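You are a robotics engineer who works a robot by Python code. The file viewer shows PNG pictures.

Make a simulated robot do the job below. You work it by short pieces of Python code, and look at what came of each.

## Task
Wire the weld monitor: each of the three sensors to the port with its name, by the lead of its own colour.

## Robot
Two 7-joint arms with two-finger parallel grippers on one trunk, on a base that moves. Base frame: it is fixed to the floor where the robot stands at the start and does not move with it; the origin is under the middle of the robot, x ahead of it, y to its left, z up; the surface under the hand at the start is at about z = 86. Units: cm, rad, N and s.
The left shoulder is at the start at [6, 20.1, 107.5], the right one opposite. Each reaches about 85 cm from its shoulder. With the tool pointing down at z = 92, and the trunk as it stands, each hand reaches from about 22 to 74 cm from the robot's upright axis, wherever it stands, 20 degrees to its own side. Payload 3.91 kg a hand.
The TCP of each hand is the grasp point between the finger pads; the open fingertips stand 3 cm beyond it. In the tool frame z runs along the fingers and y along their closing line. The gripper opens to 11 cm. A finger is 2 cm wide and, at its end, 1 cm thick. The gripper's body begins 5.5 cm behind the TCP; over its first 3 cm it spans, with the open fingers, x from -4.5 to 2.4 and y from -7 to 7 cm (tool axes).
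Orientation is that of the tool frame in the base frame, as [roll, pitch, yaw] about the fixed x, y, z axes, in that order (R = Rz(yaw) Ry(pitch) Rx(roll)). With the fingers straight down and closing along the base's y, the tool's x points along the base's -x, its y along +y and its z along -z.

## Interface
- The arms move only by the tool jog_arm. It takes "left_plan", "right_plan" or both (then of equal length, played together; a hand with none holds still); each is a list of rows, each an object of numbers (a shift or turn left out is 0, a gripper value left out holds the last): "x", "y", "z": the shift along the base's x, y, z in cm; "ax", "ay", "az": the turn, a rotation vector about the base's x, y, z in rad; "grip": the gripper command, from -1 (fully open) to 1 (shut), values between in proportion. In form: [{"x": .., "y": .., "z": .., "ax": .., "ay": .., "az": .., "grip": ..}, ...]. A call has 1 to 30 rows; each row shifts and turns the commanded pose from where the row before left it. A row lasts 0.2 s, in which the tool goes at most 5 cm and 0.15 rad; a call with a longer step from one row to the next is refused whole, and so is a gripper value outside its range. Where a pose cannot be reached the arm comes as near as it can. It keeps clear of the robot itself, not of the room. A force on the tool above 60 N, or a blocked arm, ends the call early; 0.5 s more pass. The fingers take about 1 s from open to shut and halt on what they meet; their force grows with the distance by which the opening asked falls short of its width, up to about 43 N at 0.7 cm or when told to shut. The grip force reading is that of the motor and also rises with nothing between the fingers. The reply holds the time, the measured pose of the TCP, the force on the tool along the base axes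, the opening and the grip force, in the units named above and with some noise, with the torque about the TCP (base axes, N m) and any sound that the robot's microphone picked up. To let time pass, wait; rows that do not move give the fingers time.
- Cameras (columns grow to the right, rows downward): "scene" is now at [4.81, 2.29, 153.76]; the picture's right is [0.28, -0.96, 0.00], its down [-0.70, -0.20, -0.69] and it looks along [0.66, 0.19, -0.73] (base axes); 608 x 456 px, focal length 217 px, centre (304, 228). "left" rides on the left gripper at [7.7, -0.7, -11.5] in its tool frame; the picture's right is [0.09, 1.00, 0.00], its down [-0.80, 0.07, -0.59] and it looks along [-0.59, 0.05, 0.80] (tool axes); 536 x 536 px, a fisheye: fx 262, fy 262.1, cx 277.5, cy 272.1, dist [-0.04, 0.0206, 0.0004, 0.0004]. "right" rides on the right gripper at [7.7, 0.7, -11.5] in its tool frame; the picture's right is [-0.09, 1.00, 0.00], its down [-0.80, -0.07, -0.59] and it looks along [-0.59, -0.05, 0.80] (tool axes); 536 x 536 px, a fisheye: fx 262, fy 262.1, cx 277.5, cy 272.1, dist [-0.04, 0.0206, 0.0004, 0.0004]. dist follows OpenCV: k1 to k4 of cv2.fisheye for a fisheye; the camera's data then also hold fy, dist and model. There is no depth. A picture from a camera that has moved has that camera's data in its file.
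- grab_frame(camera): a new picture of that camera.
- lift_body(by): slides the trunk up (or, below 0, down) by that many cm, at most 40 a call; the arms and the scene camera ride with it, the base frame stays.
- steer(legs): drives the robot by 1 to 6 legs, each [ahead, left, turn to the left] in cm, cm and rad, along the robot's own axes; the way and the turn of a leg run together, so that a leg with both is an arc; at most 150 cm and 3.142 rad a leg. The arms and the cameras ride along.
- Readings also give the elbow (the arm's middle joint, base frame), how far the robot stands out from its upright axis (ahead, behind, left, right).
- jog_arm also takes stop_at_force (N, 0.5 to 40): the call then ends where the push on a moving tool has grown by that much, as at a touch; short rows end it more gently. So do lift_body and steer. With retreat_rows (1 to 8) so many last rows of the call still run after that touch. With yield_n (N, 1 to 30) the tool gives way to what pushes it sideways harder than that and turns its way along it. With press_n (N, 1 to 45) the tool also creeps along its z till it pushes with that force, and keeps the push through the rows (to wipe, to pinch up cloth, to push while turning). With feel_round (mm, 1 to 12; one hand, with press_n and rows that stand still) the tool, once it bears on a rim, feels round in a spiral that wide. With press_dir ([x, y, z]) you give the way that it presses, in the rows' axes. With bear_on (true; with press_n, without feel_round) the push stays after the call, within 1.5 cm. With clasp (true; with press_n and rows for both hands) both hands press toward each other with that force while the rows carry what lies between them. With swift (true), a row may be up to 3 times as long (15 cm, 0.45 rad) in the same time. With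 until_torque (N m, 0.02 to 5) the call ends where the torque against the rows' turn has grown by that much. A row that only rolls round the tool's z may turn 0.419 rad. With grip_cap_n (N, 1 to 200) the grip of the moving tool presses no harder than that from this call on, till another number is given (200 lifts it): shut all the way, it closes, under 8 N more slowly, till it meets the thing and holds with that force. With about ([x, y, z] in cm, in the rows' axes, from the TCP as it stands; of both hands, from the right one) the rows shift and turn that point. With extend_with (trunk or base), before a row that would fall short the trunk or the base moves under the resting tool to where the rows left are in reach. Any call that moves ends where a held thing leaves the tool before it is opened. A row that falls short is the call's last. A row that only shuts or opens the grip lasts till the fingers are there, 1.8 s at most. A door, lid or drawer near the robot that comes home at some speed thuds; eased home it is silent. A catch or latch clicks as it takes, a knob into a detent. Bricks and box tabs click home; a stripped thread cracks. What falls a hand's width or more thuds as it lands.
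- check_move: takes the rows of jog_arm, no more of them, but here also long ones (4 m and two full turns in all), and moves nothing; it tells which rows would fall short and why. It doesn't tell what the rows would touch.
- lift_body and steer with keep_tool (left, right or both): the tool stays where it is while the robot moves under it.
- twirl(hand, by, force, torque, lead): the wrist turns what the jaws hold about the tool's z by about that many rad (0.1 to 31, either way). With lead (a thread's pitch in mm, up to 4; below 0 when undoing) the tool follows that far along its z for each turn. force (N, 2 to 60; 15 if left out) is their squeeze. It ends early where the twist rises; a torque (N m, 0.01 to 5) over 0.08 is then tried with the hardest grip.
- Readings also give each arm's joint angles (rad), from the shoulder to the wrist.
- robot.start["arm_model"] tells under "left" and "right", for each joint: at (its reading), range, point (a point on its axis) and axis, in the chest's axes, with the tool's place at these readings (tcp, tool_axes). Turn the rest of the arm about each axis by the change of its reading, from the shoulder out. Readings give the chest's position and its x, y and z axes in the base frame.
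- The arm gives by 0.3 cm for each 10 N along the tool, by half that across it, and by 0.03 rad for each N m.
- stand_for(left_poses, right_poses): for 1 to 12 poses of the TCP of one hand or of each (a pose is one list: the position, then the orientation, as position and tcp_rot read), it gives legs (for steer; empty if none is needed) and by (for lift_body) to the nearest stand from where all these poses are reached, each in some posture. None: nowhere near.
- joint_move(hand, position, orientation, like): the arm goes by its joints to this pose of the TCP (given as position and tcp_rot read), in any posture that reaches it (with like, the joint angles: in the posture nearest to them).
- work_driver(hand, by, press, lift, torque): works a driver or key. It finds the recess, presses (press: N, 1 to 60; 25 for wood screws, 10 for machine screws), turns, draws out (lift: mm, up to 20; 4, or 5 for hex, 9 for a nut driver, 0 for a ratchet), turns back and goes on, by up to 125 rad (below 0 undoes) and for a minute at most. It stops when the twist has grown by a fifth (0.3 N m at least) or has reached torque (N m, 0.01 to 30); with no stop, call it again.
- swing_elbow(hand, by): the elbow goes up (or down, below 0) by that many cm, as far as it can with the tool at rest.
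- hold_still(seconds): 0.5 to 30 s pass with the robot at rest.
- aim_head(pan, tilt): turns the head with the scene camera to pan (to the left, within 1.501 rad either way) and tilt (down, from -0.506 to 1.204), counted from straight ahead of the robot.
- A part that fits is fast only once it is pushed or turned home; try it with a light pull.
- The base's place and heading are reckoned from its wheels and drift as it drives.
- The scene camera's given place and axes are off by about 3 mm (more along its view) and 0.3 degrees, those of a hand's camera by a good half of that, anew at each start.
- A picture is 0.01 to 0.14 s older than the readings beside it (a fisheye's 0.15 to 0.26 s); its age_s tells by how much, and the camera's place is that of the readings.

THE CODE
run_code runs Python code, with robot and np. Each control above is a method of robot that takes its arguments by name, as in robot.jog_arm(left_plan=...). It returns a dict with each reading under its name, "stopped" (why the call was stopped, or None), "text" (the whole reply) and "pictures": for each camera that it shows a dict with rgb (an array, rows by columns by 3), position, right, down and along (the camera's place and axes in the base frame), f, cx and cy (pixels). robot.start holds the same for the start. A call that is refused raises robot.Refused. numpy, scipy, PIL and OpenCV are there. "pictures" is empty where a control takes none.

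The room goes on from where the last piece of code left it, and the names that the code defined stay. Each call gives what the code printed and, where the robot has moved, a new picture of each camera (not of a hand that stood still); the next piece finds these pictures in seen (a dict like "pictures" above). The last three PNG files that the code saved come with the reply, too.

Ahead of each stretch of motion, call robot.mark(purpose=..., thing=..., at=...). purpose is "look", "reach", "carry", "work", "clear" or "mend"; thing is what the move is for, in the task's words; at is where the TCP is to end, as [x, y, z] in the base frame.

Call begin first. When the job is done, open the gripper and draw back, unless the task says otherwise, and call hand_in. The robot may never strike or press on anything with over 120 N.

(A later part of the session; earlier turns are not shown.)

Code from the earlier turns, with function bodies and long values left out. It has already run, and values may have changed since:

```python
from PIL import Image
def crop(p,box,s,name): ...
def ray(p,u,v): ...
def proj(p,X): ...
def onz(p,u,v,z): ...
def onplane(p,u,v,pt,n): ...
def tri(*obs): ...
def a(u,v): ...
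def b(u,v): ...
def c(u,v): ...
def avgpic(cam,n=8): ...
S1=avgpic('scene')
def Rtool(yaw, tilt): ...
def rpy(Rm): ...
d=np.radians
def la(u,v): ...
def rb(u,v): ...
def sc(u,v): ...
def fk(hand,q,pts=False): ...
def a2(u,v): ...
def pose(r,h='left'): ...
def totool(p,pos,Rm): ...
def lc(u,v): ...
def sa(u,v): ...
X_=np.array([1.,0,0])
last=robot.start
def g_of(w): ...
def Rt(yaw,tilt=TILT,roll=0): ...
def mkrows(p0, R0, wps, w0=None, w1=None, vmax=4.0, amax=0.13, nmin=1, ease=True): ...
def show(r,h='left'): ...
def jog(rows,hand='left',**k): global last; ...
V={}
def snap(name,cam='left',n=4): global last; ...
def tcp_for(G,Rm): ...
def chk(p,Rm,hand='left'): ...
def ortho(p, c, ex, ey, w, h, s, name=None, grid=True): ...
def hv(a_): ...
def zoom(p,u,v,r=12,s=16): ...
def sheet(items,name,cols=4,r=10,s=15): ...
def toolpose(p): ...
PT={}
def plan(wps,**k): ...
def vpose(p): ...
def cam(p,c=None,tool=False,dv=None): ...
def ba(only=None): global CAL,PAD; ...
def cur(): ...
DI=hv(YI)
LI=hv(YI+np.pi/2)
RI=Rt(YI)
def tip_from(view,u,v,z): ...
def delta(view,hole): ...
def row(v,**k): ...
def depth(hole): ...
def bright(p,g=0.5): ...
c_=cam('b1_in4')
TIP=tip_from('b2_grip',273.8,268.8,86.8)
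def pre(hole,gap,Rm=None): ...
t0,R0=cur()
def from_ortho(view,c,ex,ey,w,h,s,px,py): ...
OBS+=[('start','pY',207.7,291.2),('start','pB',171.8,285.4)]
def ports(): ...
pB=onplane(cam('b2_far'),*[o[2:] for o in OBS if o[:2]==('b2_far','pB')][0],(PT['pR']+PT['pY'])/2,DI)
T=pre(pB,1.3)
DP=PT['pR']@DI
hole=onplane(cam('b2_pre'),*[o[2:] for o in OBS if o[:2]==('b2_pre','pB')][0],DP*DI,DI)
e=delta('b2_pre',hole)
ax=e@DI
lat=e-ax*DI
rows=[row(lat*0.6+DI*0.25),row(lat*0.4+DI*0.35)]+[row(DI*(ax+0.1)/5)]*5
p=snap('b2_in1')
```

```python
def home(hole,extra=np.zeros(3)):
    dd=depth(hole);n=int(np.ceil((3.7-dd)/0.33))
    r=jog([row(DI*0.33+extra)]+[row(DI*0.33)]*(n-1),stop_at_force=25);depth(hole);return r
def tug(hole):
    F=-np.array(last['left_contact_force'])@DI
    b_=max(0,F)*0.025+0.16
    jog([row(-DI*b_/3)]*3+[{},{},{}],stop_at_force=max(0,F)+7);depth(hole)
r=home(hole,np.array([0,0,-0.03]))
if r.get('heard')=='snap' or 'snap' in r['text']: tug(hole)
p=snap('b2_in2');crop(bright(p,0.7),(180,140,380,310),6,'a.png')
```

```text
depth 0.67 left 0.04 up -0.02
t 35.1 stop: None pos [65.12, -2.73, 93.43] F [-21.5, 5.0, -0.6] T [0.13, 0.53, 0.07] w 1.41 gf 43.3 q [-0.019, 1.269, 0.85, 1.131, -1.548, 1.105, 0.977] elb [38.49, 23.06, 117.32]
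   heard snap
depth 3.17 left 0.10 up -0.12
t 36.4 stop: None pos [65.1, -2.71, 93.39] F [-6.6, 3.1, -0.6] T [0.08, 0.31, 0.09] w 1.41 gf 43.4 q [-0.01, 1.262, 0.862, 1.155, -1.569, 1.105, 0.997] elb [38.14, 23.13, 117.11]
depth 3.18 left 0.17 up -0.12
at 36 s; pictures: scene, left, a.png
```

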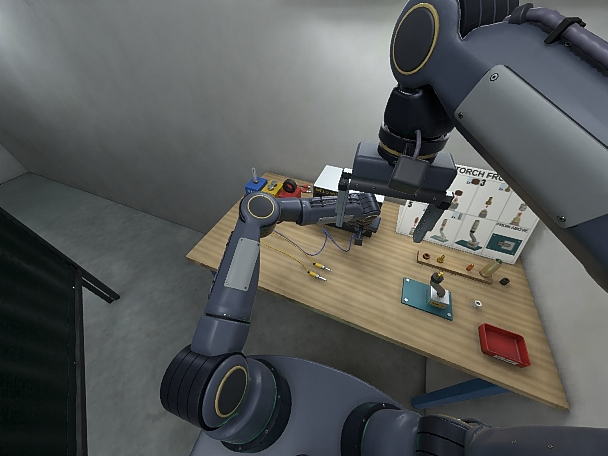

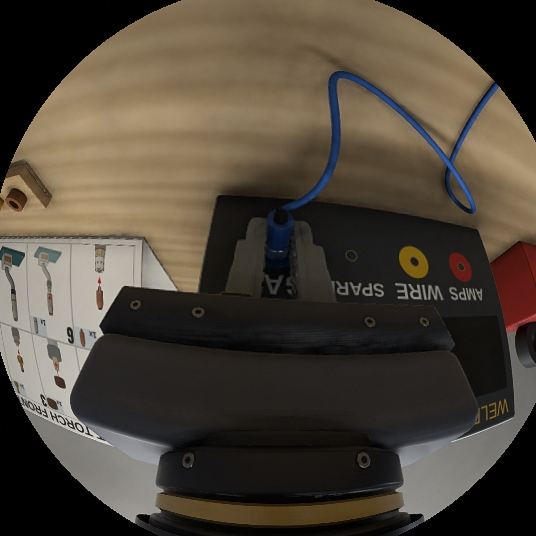

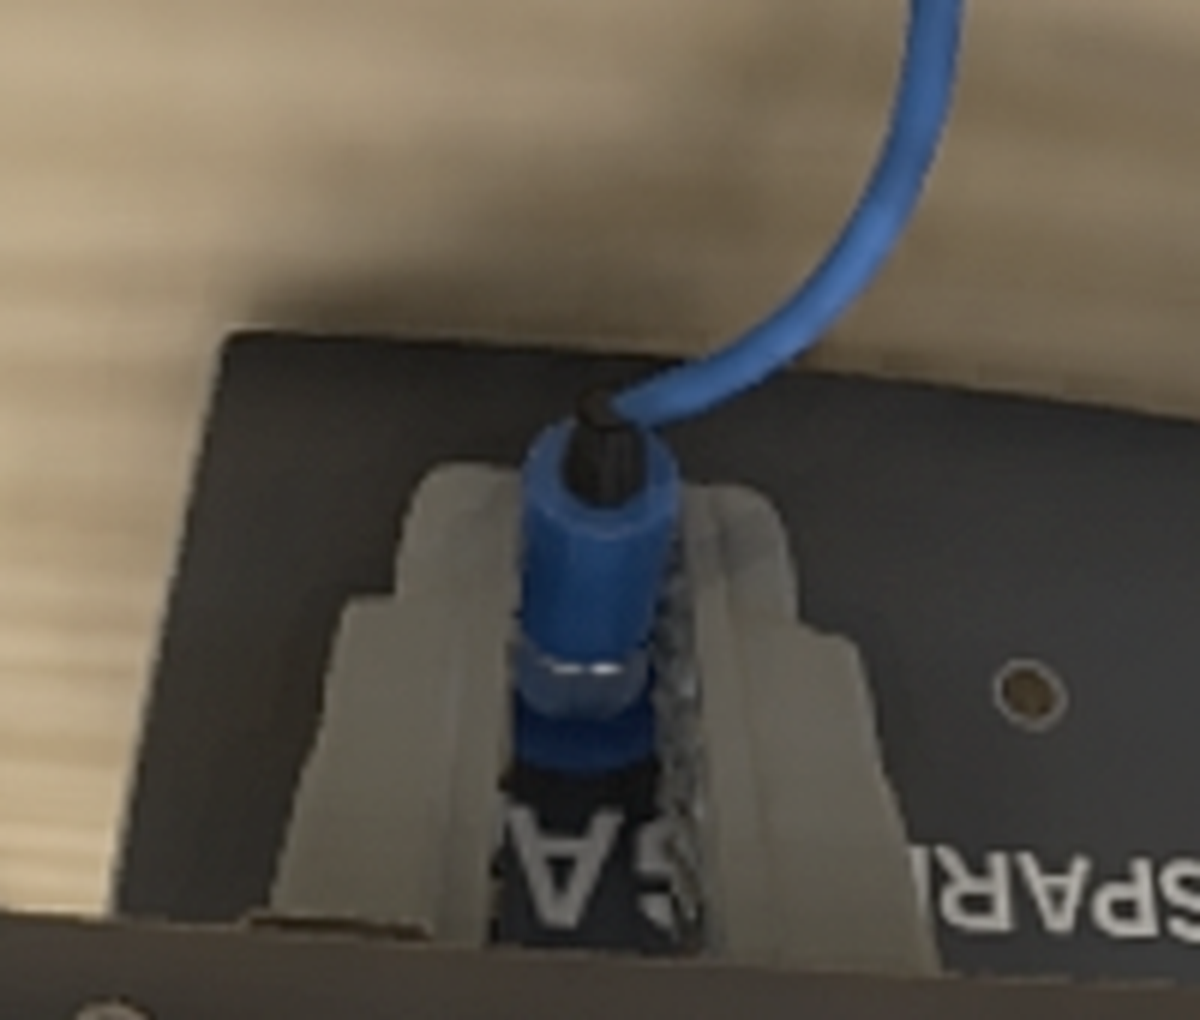

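```python
def tug(hole):
    F=-np.array(last['left_contact_force'])@DI
    b_=(max(0,F)+4)*0.04
    jog([row(-DI*b_/3)]*3+[{},{},{}],stop_at_force=max(0,F)+7);depth(hole)
tug(hole)
```

```text
t 37.8 stop: None pos [65.15, -2.76, 93.54] F [6.0, -0.9, -3.1] T [-0.03, 0.12, 0.01] w 1.41 gf 43.4 q [-0.003, 1.253, 0.859, 1.176, -1.58, 1.093, 1.014] elb [37.84, 23.27, 117.26]
depth 3.18 left 0.16 up 0.01
at 38 s; pictures: scene
```

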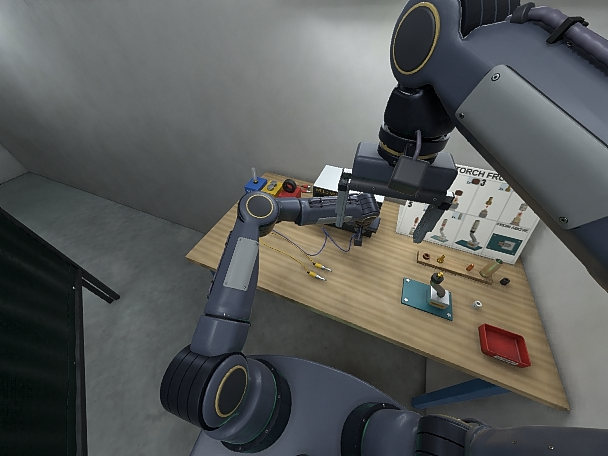

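```python
t0,R0=cur()
robot.mark(purpose='clear',thing='blue lead plug in the GAS port',at=[float(v) for v in t0-R0[:,2]*4])
jog([dict(row(DI*0.15),grip=g_of(3.2))])
yw=d(-111.5);Rm=Rt(yw);G=np.array([48.6,9.55,86.87]);T=tcp_for(G,Rm)
rows=plan([(t0-R0[:,2]*4,Rt(d(-10))),(np.array([55.5,4,98.5]),Rt(d(-62))),(T-1.0*hv(yw)+[0,0,4.5],Rm)],vmax=3.5)
print(robot.check_move(left_plan=rows)['text'])
robot.mark(purpose='reach',thing='yellow lead, first plug',at=[float(v) for v in T])
jog(rows)
p=snap('y2_lo')
ortho(cam('y2_lo'),[G[0],G[1],86.8],hv(yw-np.pi/2),-hv(yw),12,12,80,'b.png');crop(p,(0,0,536,536),2,'a.png')
```

```text
t 38.7 stop: None pos [65.08, -2.73, 93.46] F [-0.1, -0.3, -0.8] T [0.04, 0.0, 0.05] w 3.2 gf 0.0 q [-0.003, 1.253, 0.859, 1.178, -1.578, 1.093, 1.014] elb [38.02, 23.65, 117.47]
every row is in reach
t 42.4 stop: None pos [49.32, 11.49, 93.76] F [-0.3, 0.8, -0.3] T [-0.02, -0.01, -0.03] w 3.2 gf 0.2 q [0.684, 1.265, 1.356, 1.534, -1.051, 1.422, -1.169] elb [30.75, 42.97, 110.18]
at 42 s; pictures: scene, left, b.png, a.png
```

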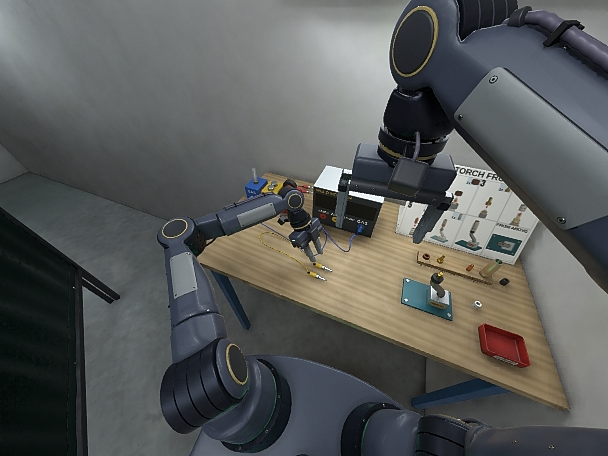

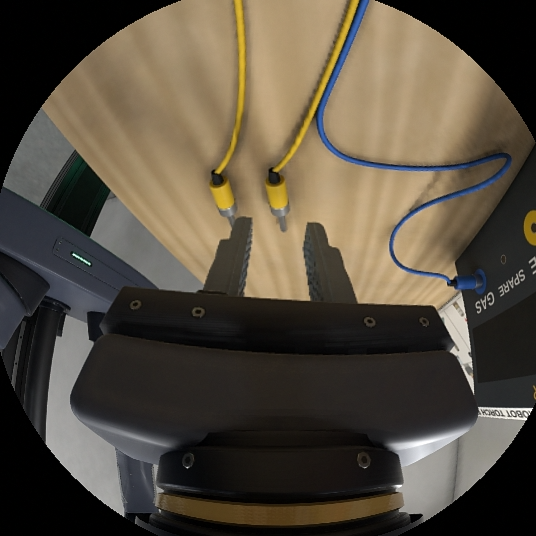

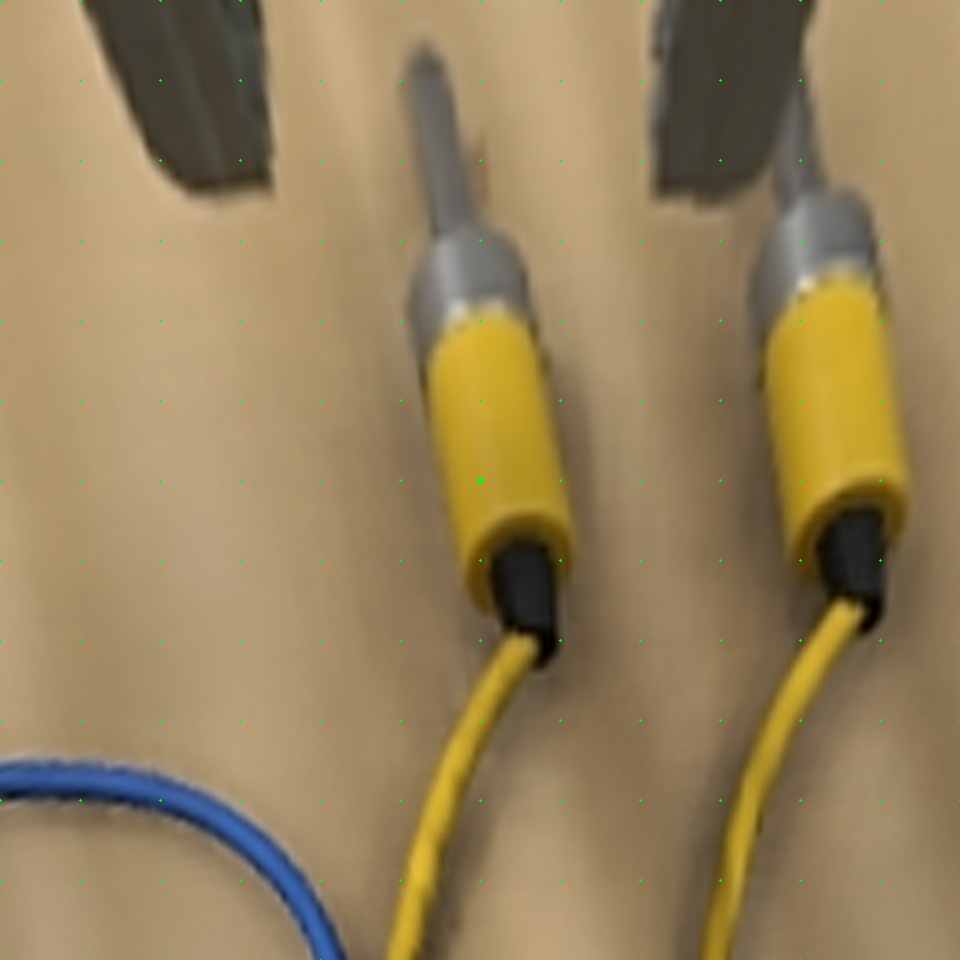

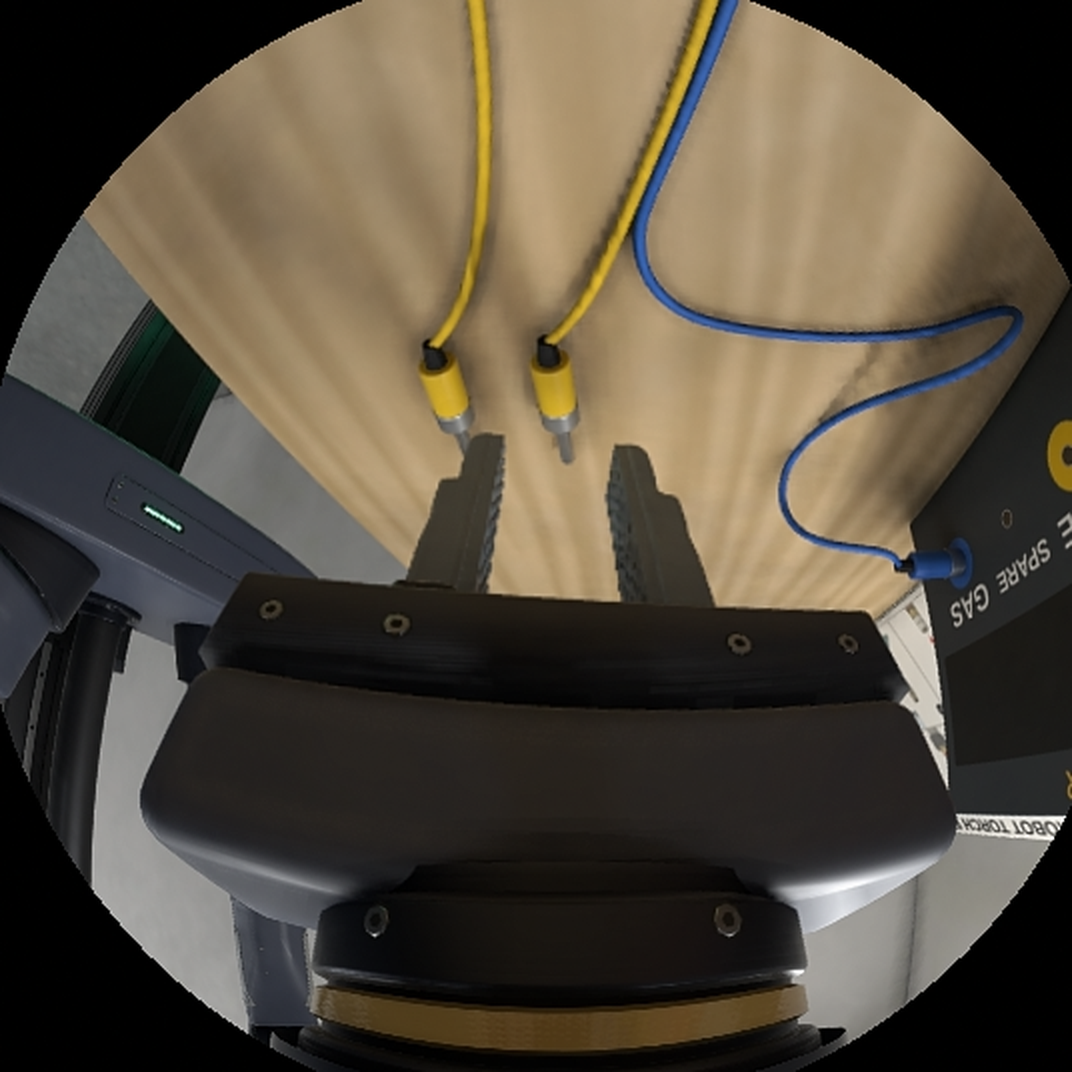

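```python
def oxy(c,yw,px,py,w=12,s=80): return np.array([c[0],c[1],86.8])+hv(yw-np.pi/2)*(px-w*s/2)/s-hv(yw)*(py-w*s/2)/s
Gy2=oxy(G,yw,497,452);Gy1=oxy(G,yw,838,420);print(Gy2,Gy1)
def grasp(Gp,yaw,name,thing,w=None):
    Rm=Rt(yaw);Gp=np.array(Gp);Gp[2]=86.87;T=tcp_for(Gp,Rm)
    robot.mark(purpose='reach',thing=thing,at=[float(v) for v in T])
    t0,R0=cur()
    rows=plan([(np.r_[T[:2]*0.8+t0[:2]*0.2,T[2]+1.8],Rm),(T,Rm)],vmax=0.9,amax=0.08)
    if w is not None:
        for r_ in rows: r_['grip']=g_of(w)
    r=jog(rows,stop_at_force=3);print(cur()[0],T)
    return r
r=grasp(Gy2,d(-100.7),'y2','yellow lead, first plug')
p=snap('y2_at');crop(p,(180,140,380,310),5,'b.png')
```

```text
[48.274  9.302 86.8  ] [44.162 10.492 86.8  ]
t 44.8 stop: None pos [48.48, 10.17, 89.37] F [-0.1, -0.9, 0.3] T [0.01, 0.0, -0.02] w 3.2 gf 0.1 q [0.731, 1.306, 1.278, 1.655, -1.161, 1.23, -0.948] elb [30.45, 43.72, 109.03]
[48.541 10.219 89.348] [48.468 10.328 89.26 ]
at 45 s; pictures: scene, left, b.png
```

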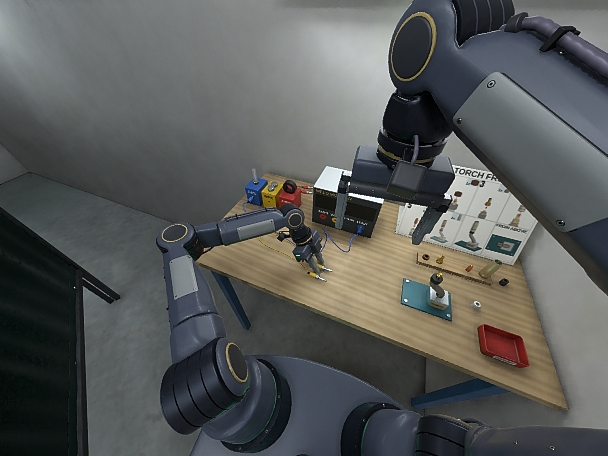

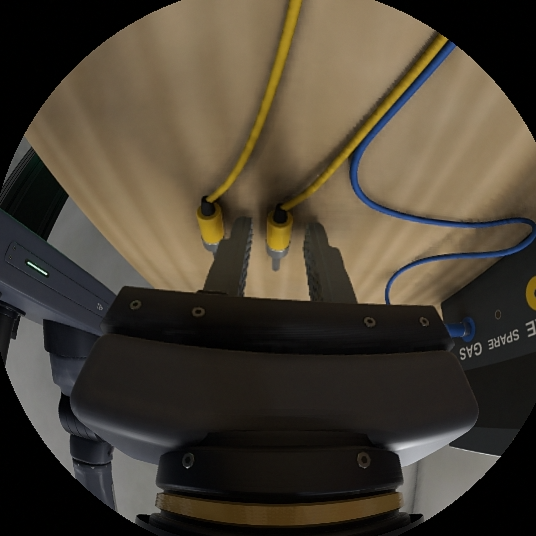

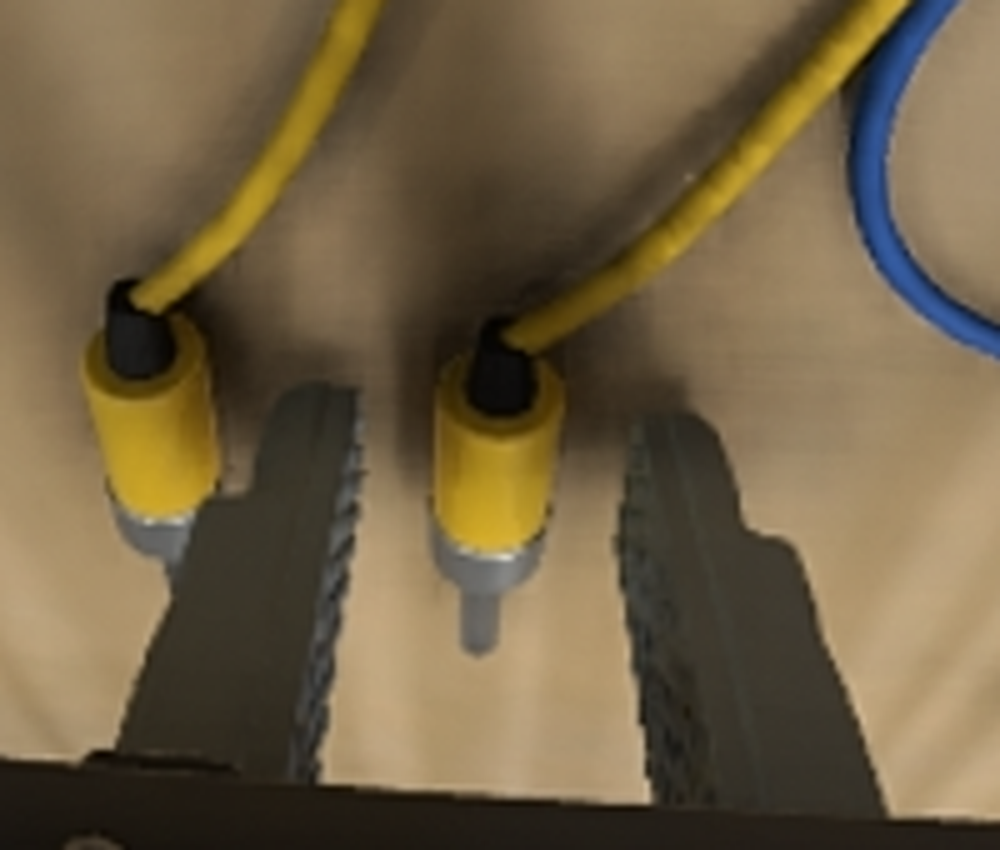

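```python
jog([{'grip':1.0}])
p=snap('y2_grip');print(cur()[0])
assert 1.2<last['left_grip_width']<1.55
TIP=tip_from('y2_grip',273.8,268.6,86.8);print(TIP,RI@TIP)
t0,R0=cur();T=pre(PT['hY'],1.3)
rows=plan([(t0+[0.3,0.5,4],Rt(d(-96))),(np.array([55,24,98]),Rt(d(-48))),(T-2.5*DI+[0,-1,2],Rt(d(-9))),(T,RI)],vmax=3.5)
print(len(rows),T,robot.check_move(left_plan=rows)['text'])
robot.mark(purpose='carry',thing='yellow lead plug to the WIRE sensor',at=[float(v) for v in T])
jog(rows)
p=snap('y2_pre');crop(bright(p,0.7),(230,220,330,305),10,'a.png')
q_=proj(cam('y2_pre'),PT['hY']);print(q_)
sheet([('y2_grip',273.8,268.6),('y2_pre',273.8,268.6),('y2_pre',*q_),('y2_pre',*proj(cam('y2_pre'),PT['hR']))],'b.png')
```

```text
t 45.5 stop: None pos [48.48, 10.21, 89.39] F [1.4, -0.3, 0.3] T [0.0, -0.02, 0.02] w 1.3 gf 42.9 q [0.731, 1.306, 1.278, 1.653, -1.159, 1.232, -0.948] elb [30.32, 43.81, 108.86]
[48.538 10.258 89.366]
[-4.47   0.057  5.27 ] [ 6.391 -0.614 -2.555]
15 [64.822 38.997 93.531] every row is in reach
t 49.4 stop: None pos [64.82, 38.98, 93.44] F [0.7, 0.7, -0.1] T [0.0, 0.01, 0.0] w 1.3 gf 42.7 q [0.869, 1.054, 1.121, 1.236, -1.351, 0.967, 0.161] elb [24.96, 47.31, 115.79]
[272.073 276.622]
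at 50 s; pictures: scene, left, a.png, b.png
```

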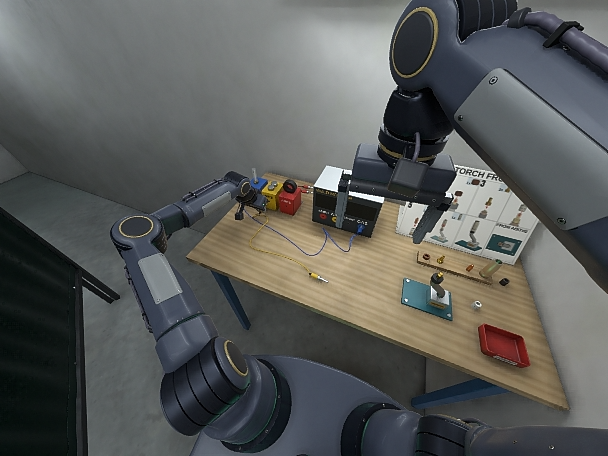

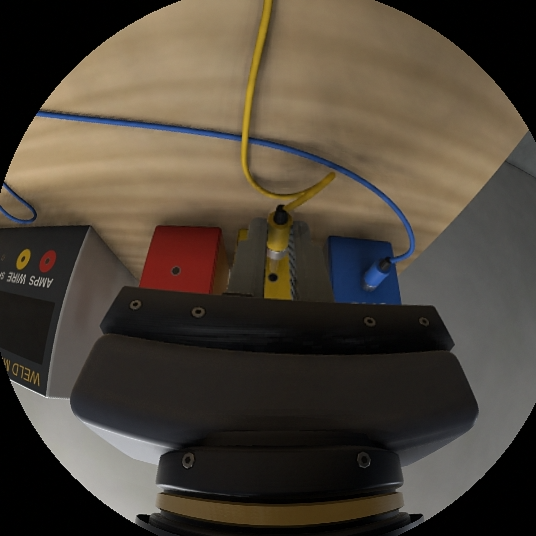

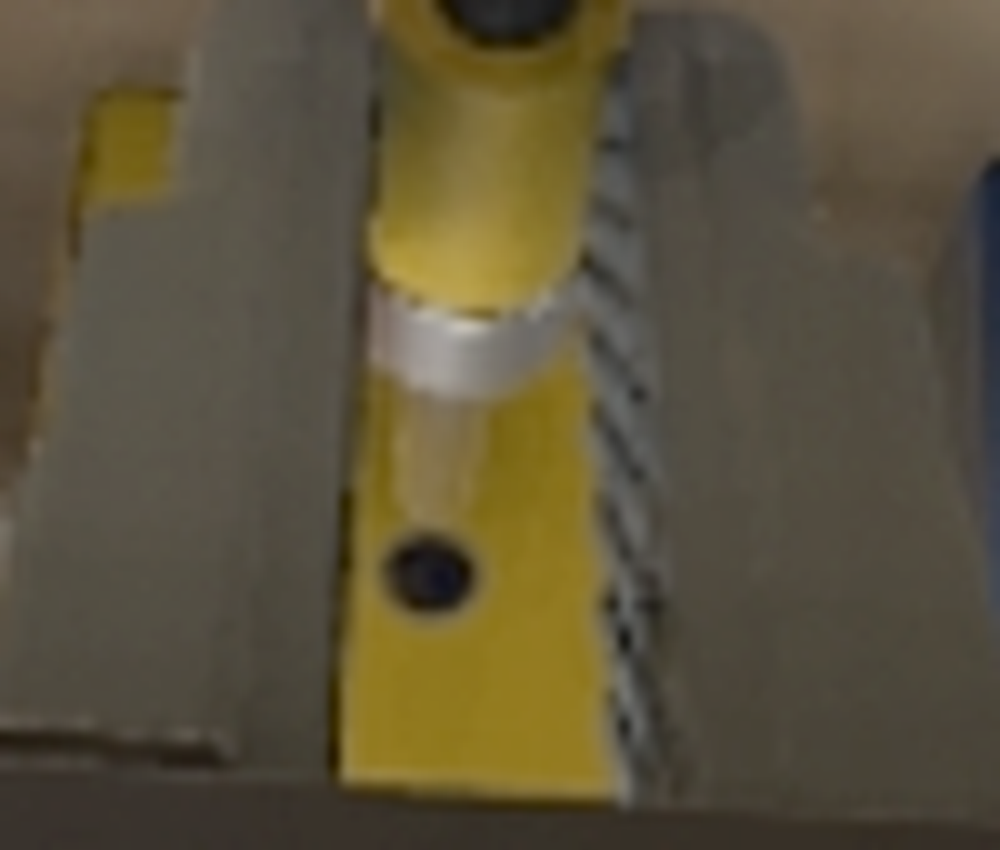

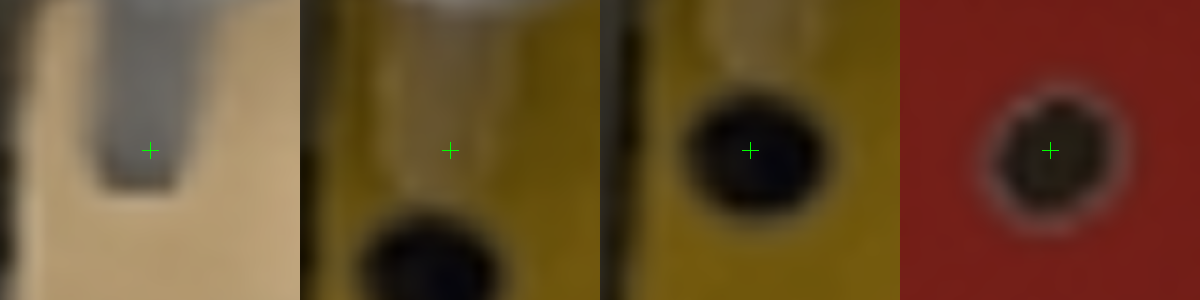

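```python
def tip_std(u,v,below=2.48):
    c_=cam('start',tool=True);o,dr=ray(c_,u,v);up=RI.T@np.array([0,0,1.])
    return o+dr*(-below-o@up)/(dr@up)
def insert(view,hole,thing):
    e=delta(view,hole);ax=e@DI;lat=e-ax*DI
    robot.mark(purpose='work',thing=thing,at=[float(v) for v in cur()[0]+e+3*DI])
    rows=[row(lat*0.6+DI*0.25),row(lat*0.4+DI*0.35)]+[row(DI*(ax+0.1)/5)]*5
    r=jog(rows,stop_at_force=5);dd=depth(hole)
    if dd<0.45: print('NOT IN');return False
    F=np.array(last['left_contact_force']);Fl=F-(F@DI)*DI
    r=home(hole,np.clip(Fl*0.02,-0.06,0.06))
    if 'snap' not in r['text']: print('NO SNAP');return False
    tug(hole);return True
TIP=tip_std(273.2,268.5);print(TIP,RI@TIP)
hole=onplane(cam('y2_pre'),272.5,276.9,PT['hY'],DI);print(hole)
ok=insert('y2_pre',hole,'yellow lead plug into the WIRE sensor')
p=snap('y2_in');crop(bright(p,0.7),(180,140,380,310),5,'a.png')
```

```text
[-4.363  0.004  5.128] [ 6.226 -0.651 -2.48 ]
[72.51  38.284 90.999]
ahead 1.49 left 0.03 up 0.04 rot err [-0.003 -0.005 -0.002]
t 51.4 stop: None pos [66.98, 38.84, 93.65] F [-0.7, -0.4, 0.4] T [-0.02, -0.04, -0.02] w 1.3 gf 43.0 q [0.801, 1.094, 1.107, 1.121, -1.337, 0.99, 0.11] elb [27.06, 45.88, 114.88]
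depth 0.74 left 0.02 up 0.03
depth 0.74 left 0.02 up 0.02
t 54.4 stop: None pos [69.23, 38.51, 93.65] F [-20.6, -2.6, 2.6] T [-0.08, 0.45, -0.15] w 1.3 gf 43.0 q [0.709, 1.143, 1.091, 0.956, -1.311, 1.045, 0.033] elb [29.14, 43.66, 114.15]
   heard snap
depth 2.97 left -0.06 up -0.01
t 55.7 stop: None pos [69.24, 38.58, 93.65] F [4.5, -0.9, 0.5] T [-0.02, -0.01, -0.04] w 1.3 gf 42.5 q [0.74, 1.138, 1.112, 1.009, -1.344, 1.018, 0.066] elb [29.01, 44.21, 113.81]
depth 2.95 left -0.02 up 0.15
at 56 s; pictures: scene, left, a.png
```

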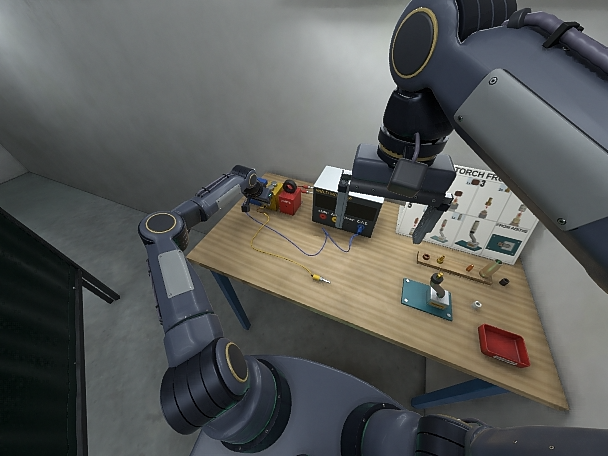

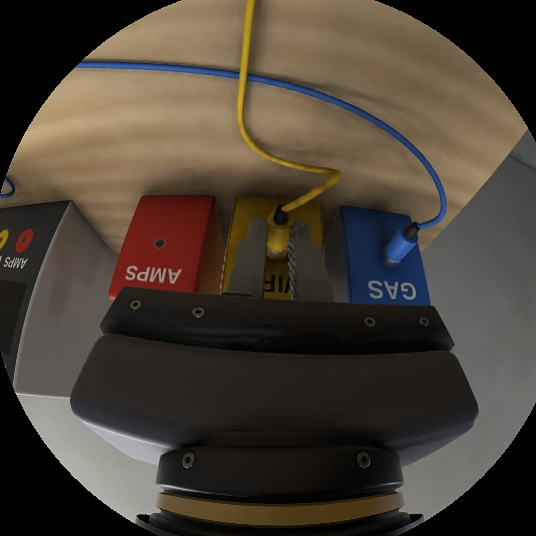

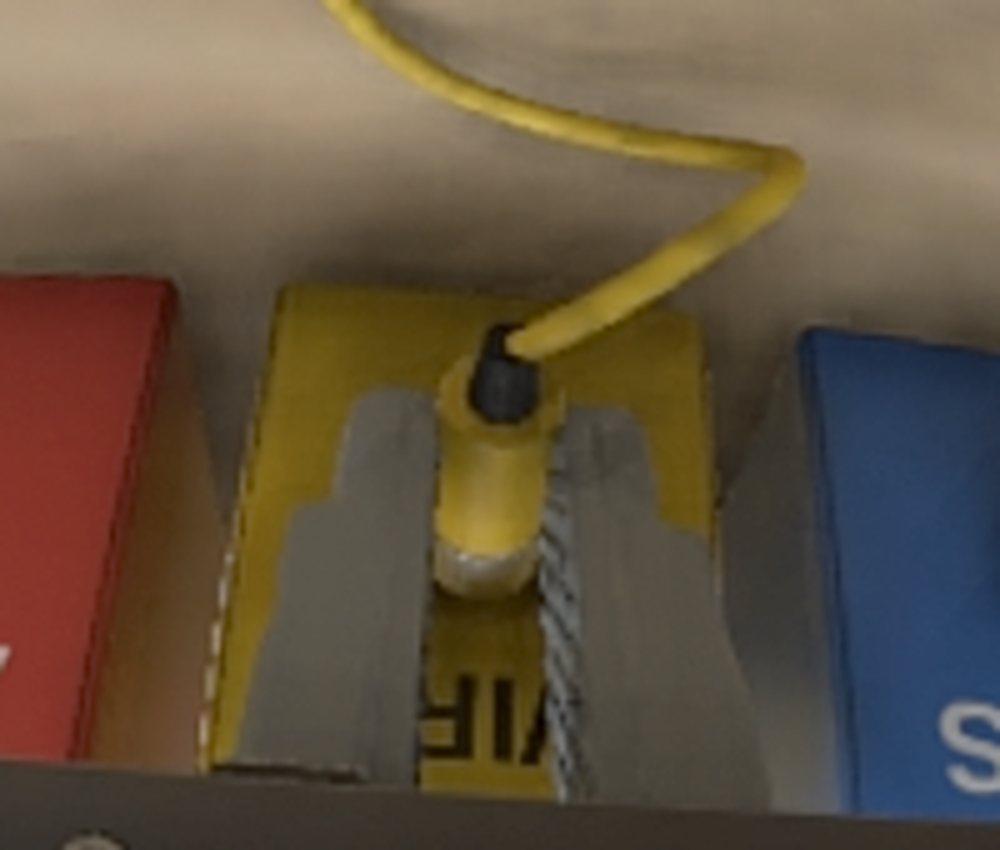

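```python
S3=avgpic('scene')
A=ortho(S1,[45,9,86.8],[0,-1,0],[-1,0,0],16,14,36);B=ortho(S3,[45,9,86.8],[0,-1,0],[-1,0,0],16,14,36)
Image.fromarray(np.hstack([A,B])).save('a.png')
crop(S3,(220,150,400,300),6,'b.png')
```

```text
at 56 s; pictures: a.png, b.png
```

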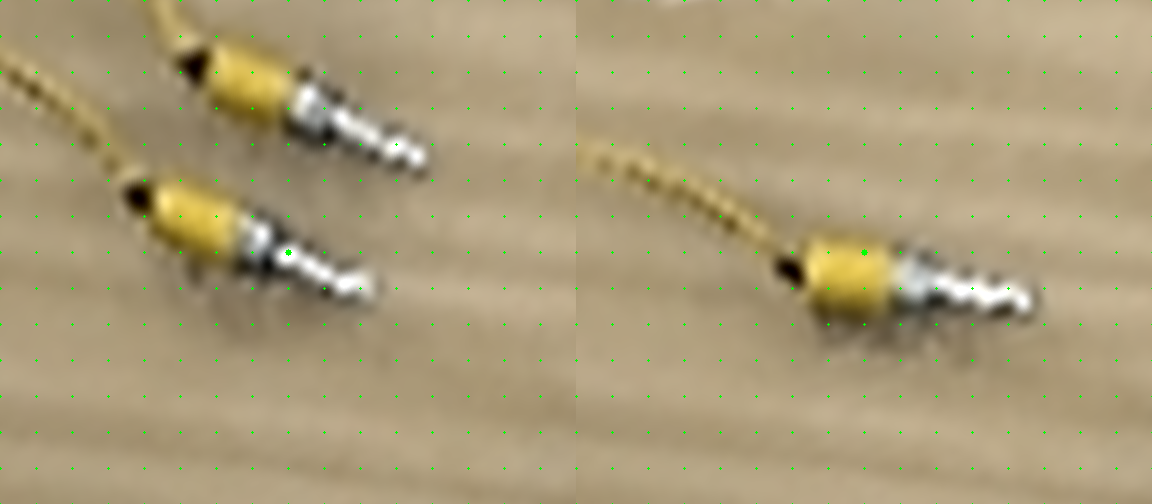

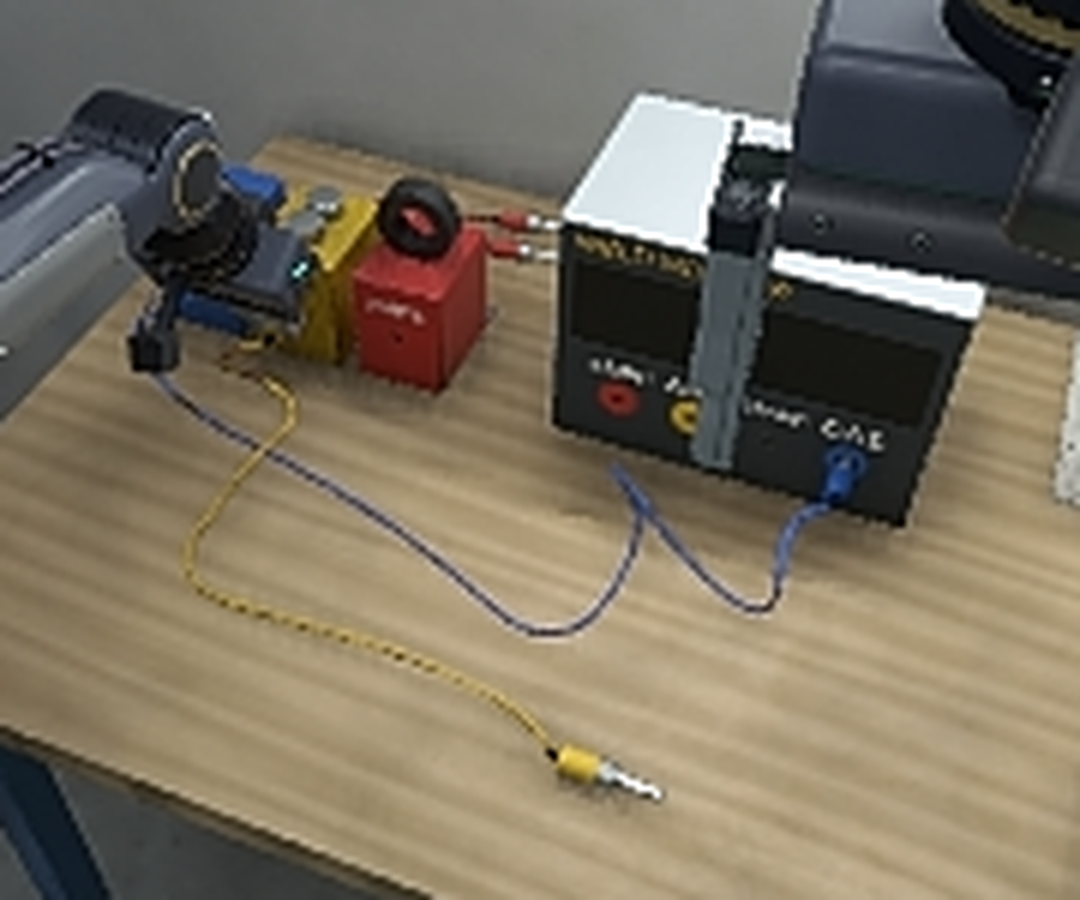

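```python
t0,R0=cur()
robot.mark(purpose='clear',thing='yellow lead plug in the WIRE sensor',at=[float(v) for v in t0-R0[:,2]*4])
jog([dict(row(DI*0.12),grip=g_of(3.2))])
yw=d(-97);Rm=Rt(yw);G=np.array([43.5,8.8,86.87]);T=tcp_for(G,Rm)
rows=plan([(t0-R0[:,2]*4,Rt(d(-9))),(np.array([54,24,98.5]),Rt(d(-58))),(T-1.0*hv(yw)+[0,0,4.5],Rm)],vmax=3.8)
print(robot.check_move(left_plan=rows)['text'])
robot.mark(purpose='reach',thing='yellow lead, second plug',at=[float(v) for v in T])
jog(rows)
p=snap('y1_lo')
ortho(cam('y1_lo'),[G[0],G[1],86.8],hv(yw-np.pi/2),-hv(yw),12,12,80,'b.png');crop(p,(0,0,536,536),2,'a.png')
```

```text
t 56.5 stop: None pos [69.2, 38.7, 93.55] F [-0.1, 0.1, -0.1] T [-0.02, 0.02, -0.04] w 3.2 gf 0.1 q [0.74, 1.14, 1.112, 1.004, -1.342, 1.019, 0.063] elb [29.01, 44.21, 113.81]
every row is in reach
t 59.8 stop: None pos [43.52, 10.47, 93.81] F [0.5, -0.6, -0.1] T [0.0, -0.03, 0.01] w 3.2 gf 0.0 q [0.827, 1.173, 1.379, 1.871, -1.103, 1.204, -0.771] elb [27.12, 46.23, 112.12]
at 60 s; pictures: scene, left, b.png, a.png
```

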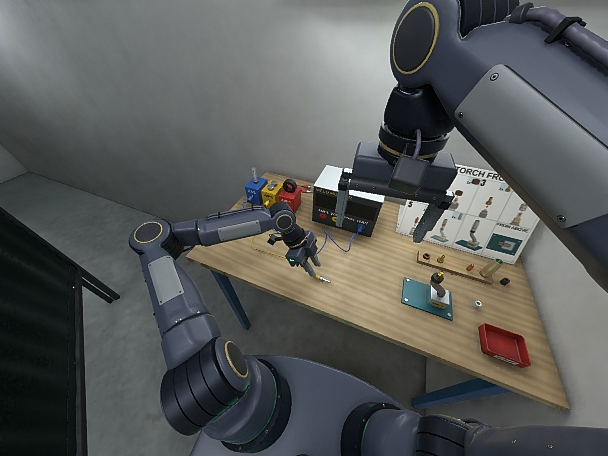

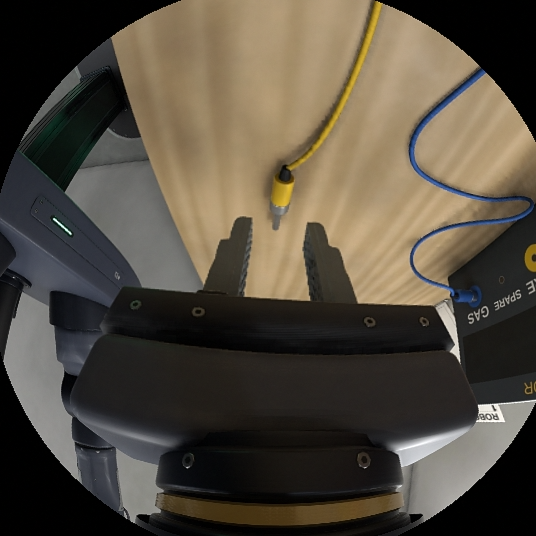

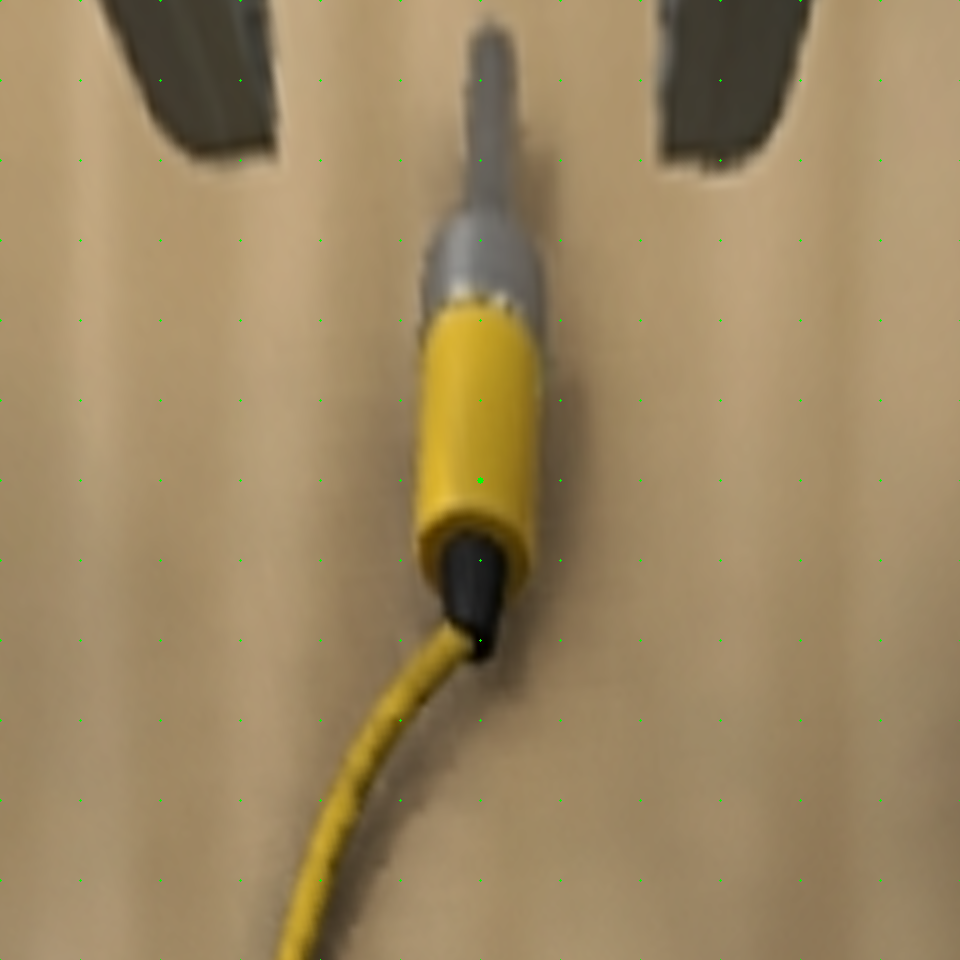

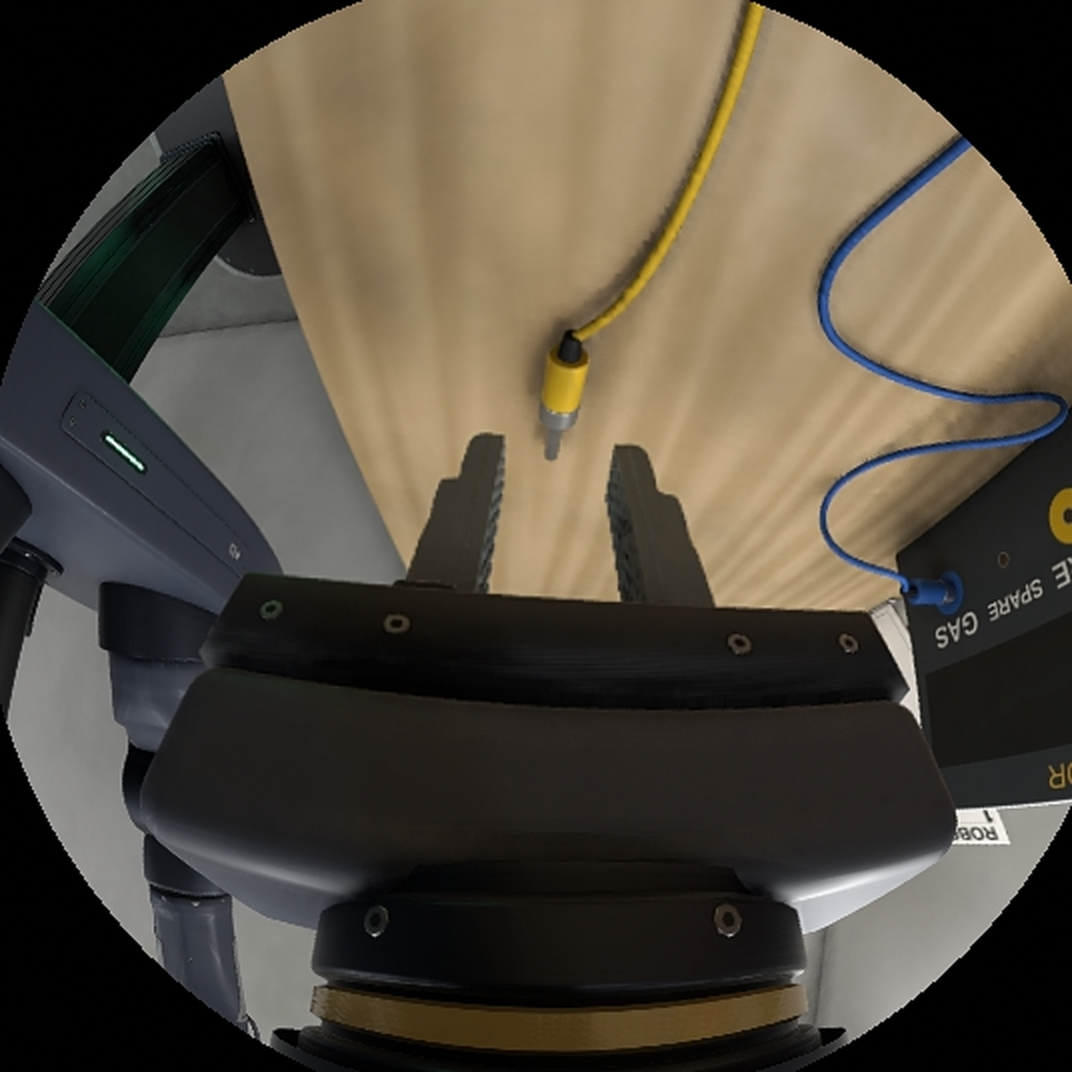

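```python
Gy1=oxy(G,yw,479,437)
r=grasp(Gy1,d(-99),'y1','yellow lead, second plug')
assert r['stopped'] is None
jog([{'grip':1.0}])
p=snap('y1_grip');crop(p,(180,140,380,310),5,'a.png')
print('loop',tri((cam('y1_lo'),533,207),(cam('y2_lo'),510,162),(cam('b2_in2'),474,211),(cam('y2_pre'),36,214),(S3,220+615/6,150+465/6)))
print('trunk low edge',[onplane(cam('y1_lo'),u,v,[17.5,0,0],X_) for u,v in[(66,192),(100,232),(20,152)]])
sheet([('y1_grip',273.5,268.5)],'b.png',cols=1)
```

```text
t 62.0 stop: None pos [43.62, 9.31, 89.32] F [-0.1, 0.3, 0.5] T [0.03, 0.01, 0.01] w 3.2 gf 0.2 q [0.796, 1.269, 1.279, 1.854, -1.196, 1.152, -0.799] elb [28.8, 45.07, 109.61]
[43.642  9.344 89.311] [43.61   9.296 89.26 ]
t 62.8 stop: None pos [43.61, 9.35, 89.34] F [0.3, -0.1, -0.4] T [0.0, -0.03, 0.01] w 1.4 gf 43.0 q [0.796, 1.269, 1.279, 1.852, -1.194, 1.154, -0.799] elb [28.9, 45.13, 109.49]
loop (array([65.785, 12.2  , 88.281]), array([0.661, 0.214, 0.424, 0.94 , 0.747]))
trunk low edge [array([17.5  ,  7.855, 82.914]), array([17.5  , -0.774, 83.209]), array([17.5  , 16.216, 84.197])]
at 63 s; pictures: scene, left, a.png, b.png
```

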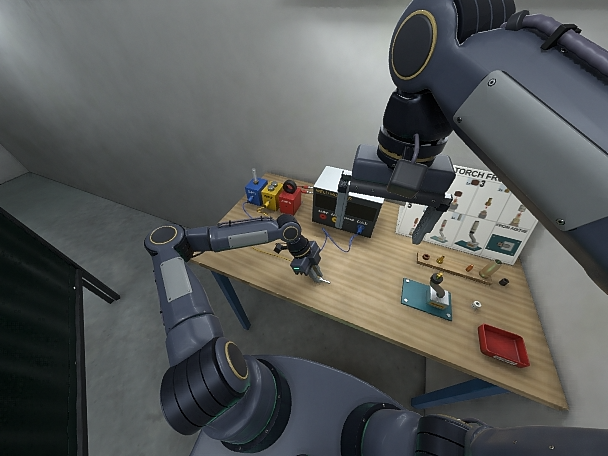

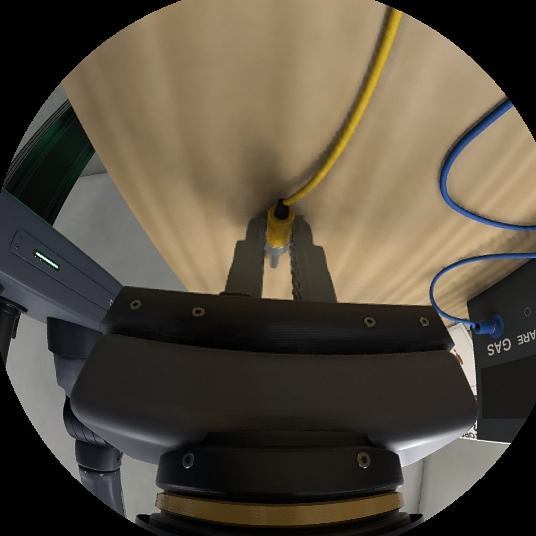

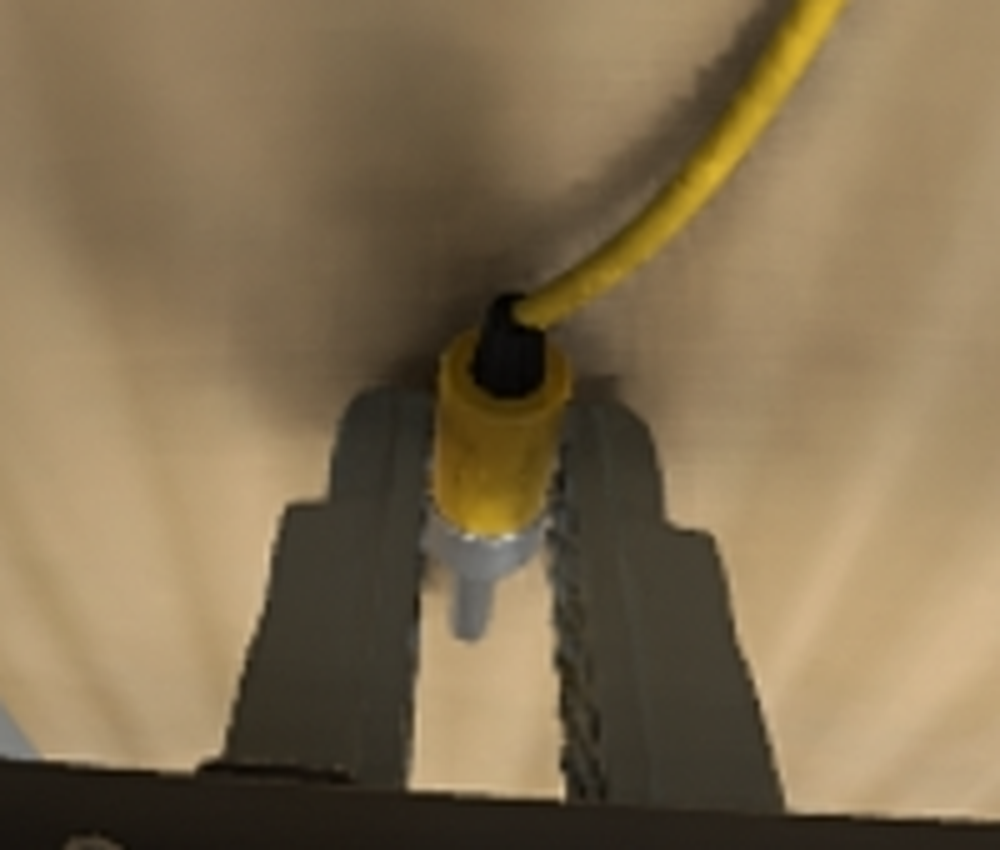

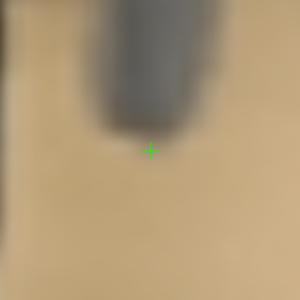

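```python
ims=[]
for k in('b2_grip','y2_grip','y1_grip'):
    im=Image.fromarray(bright(V[k],0.8)['rgb']).crop((258,190,298,280)).resize((400,900),Image.BICUBIC);im=np.array(im)
    for yy in range(0,900,100): im[yy,::8]=(0,255,0)
    ims.append(im)
Image.fromarray(np.hstack(ims)).save('a.png')
for k in('y2_at','y2_grip','y1_lo','y1_grip'):
    c_=cam(k);print(k,c_['t'],np.degrees(np.arcsin(c_['Rm'][2,0])))
R2=avgpic('right');t0,R0=cur()
ortho(R2,[43.4,7,86.8],[0,-1,0],[-1,0,0],16,14,50,'b.png')
print('y1 tip from lo',onz(cam('y1_lo'),*from_ortho('y1_lo',[G[0],G[1],86.8],hv(yw-np.pi/2),-hv(yw),12,12,80,492,50),86.8),'from grip',onz(cam('y1_grip'),273.4,264.8,86.8))
```

```text
y2_at [48.541 10.219 89.348] -27.82027045770385
y2_grip [48.538 10.258 89.366] -27.89611522910366
y1_lo [43.541 10.589 93.769] -28.172725257016456
y1_grip [43.639  9.382 89.33 ] -28.14206996551995
y1 tip from lo [42.696  3.483 86.8  ] from grip [42.715  3.703 86.8  ]
at 63 s; pictures: a.png, b.png
```

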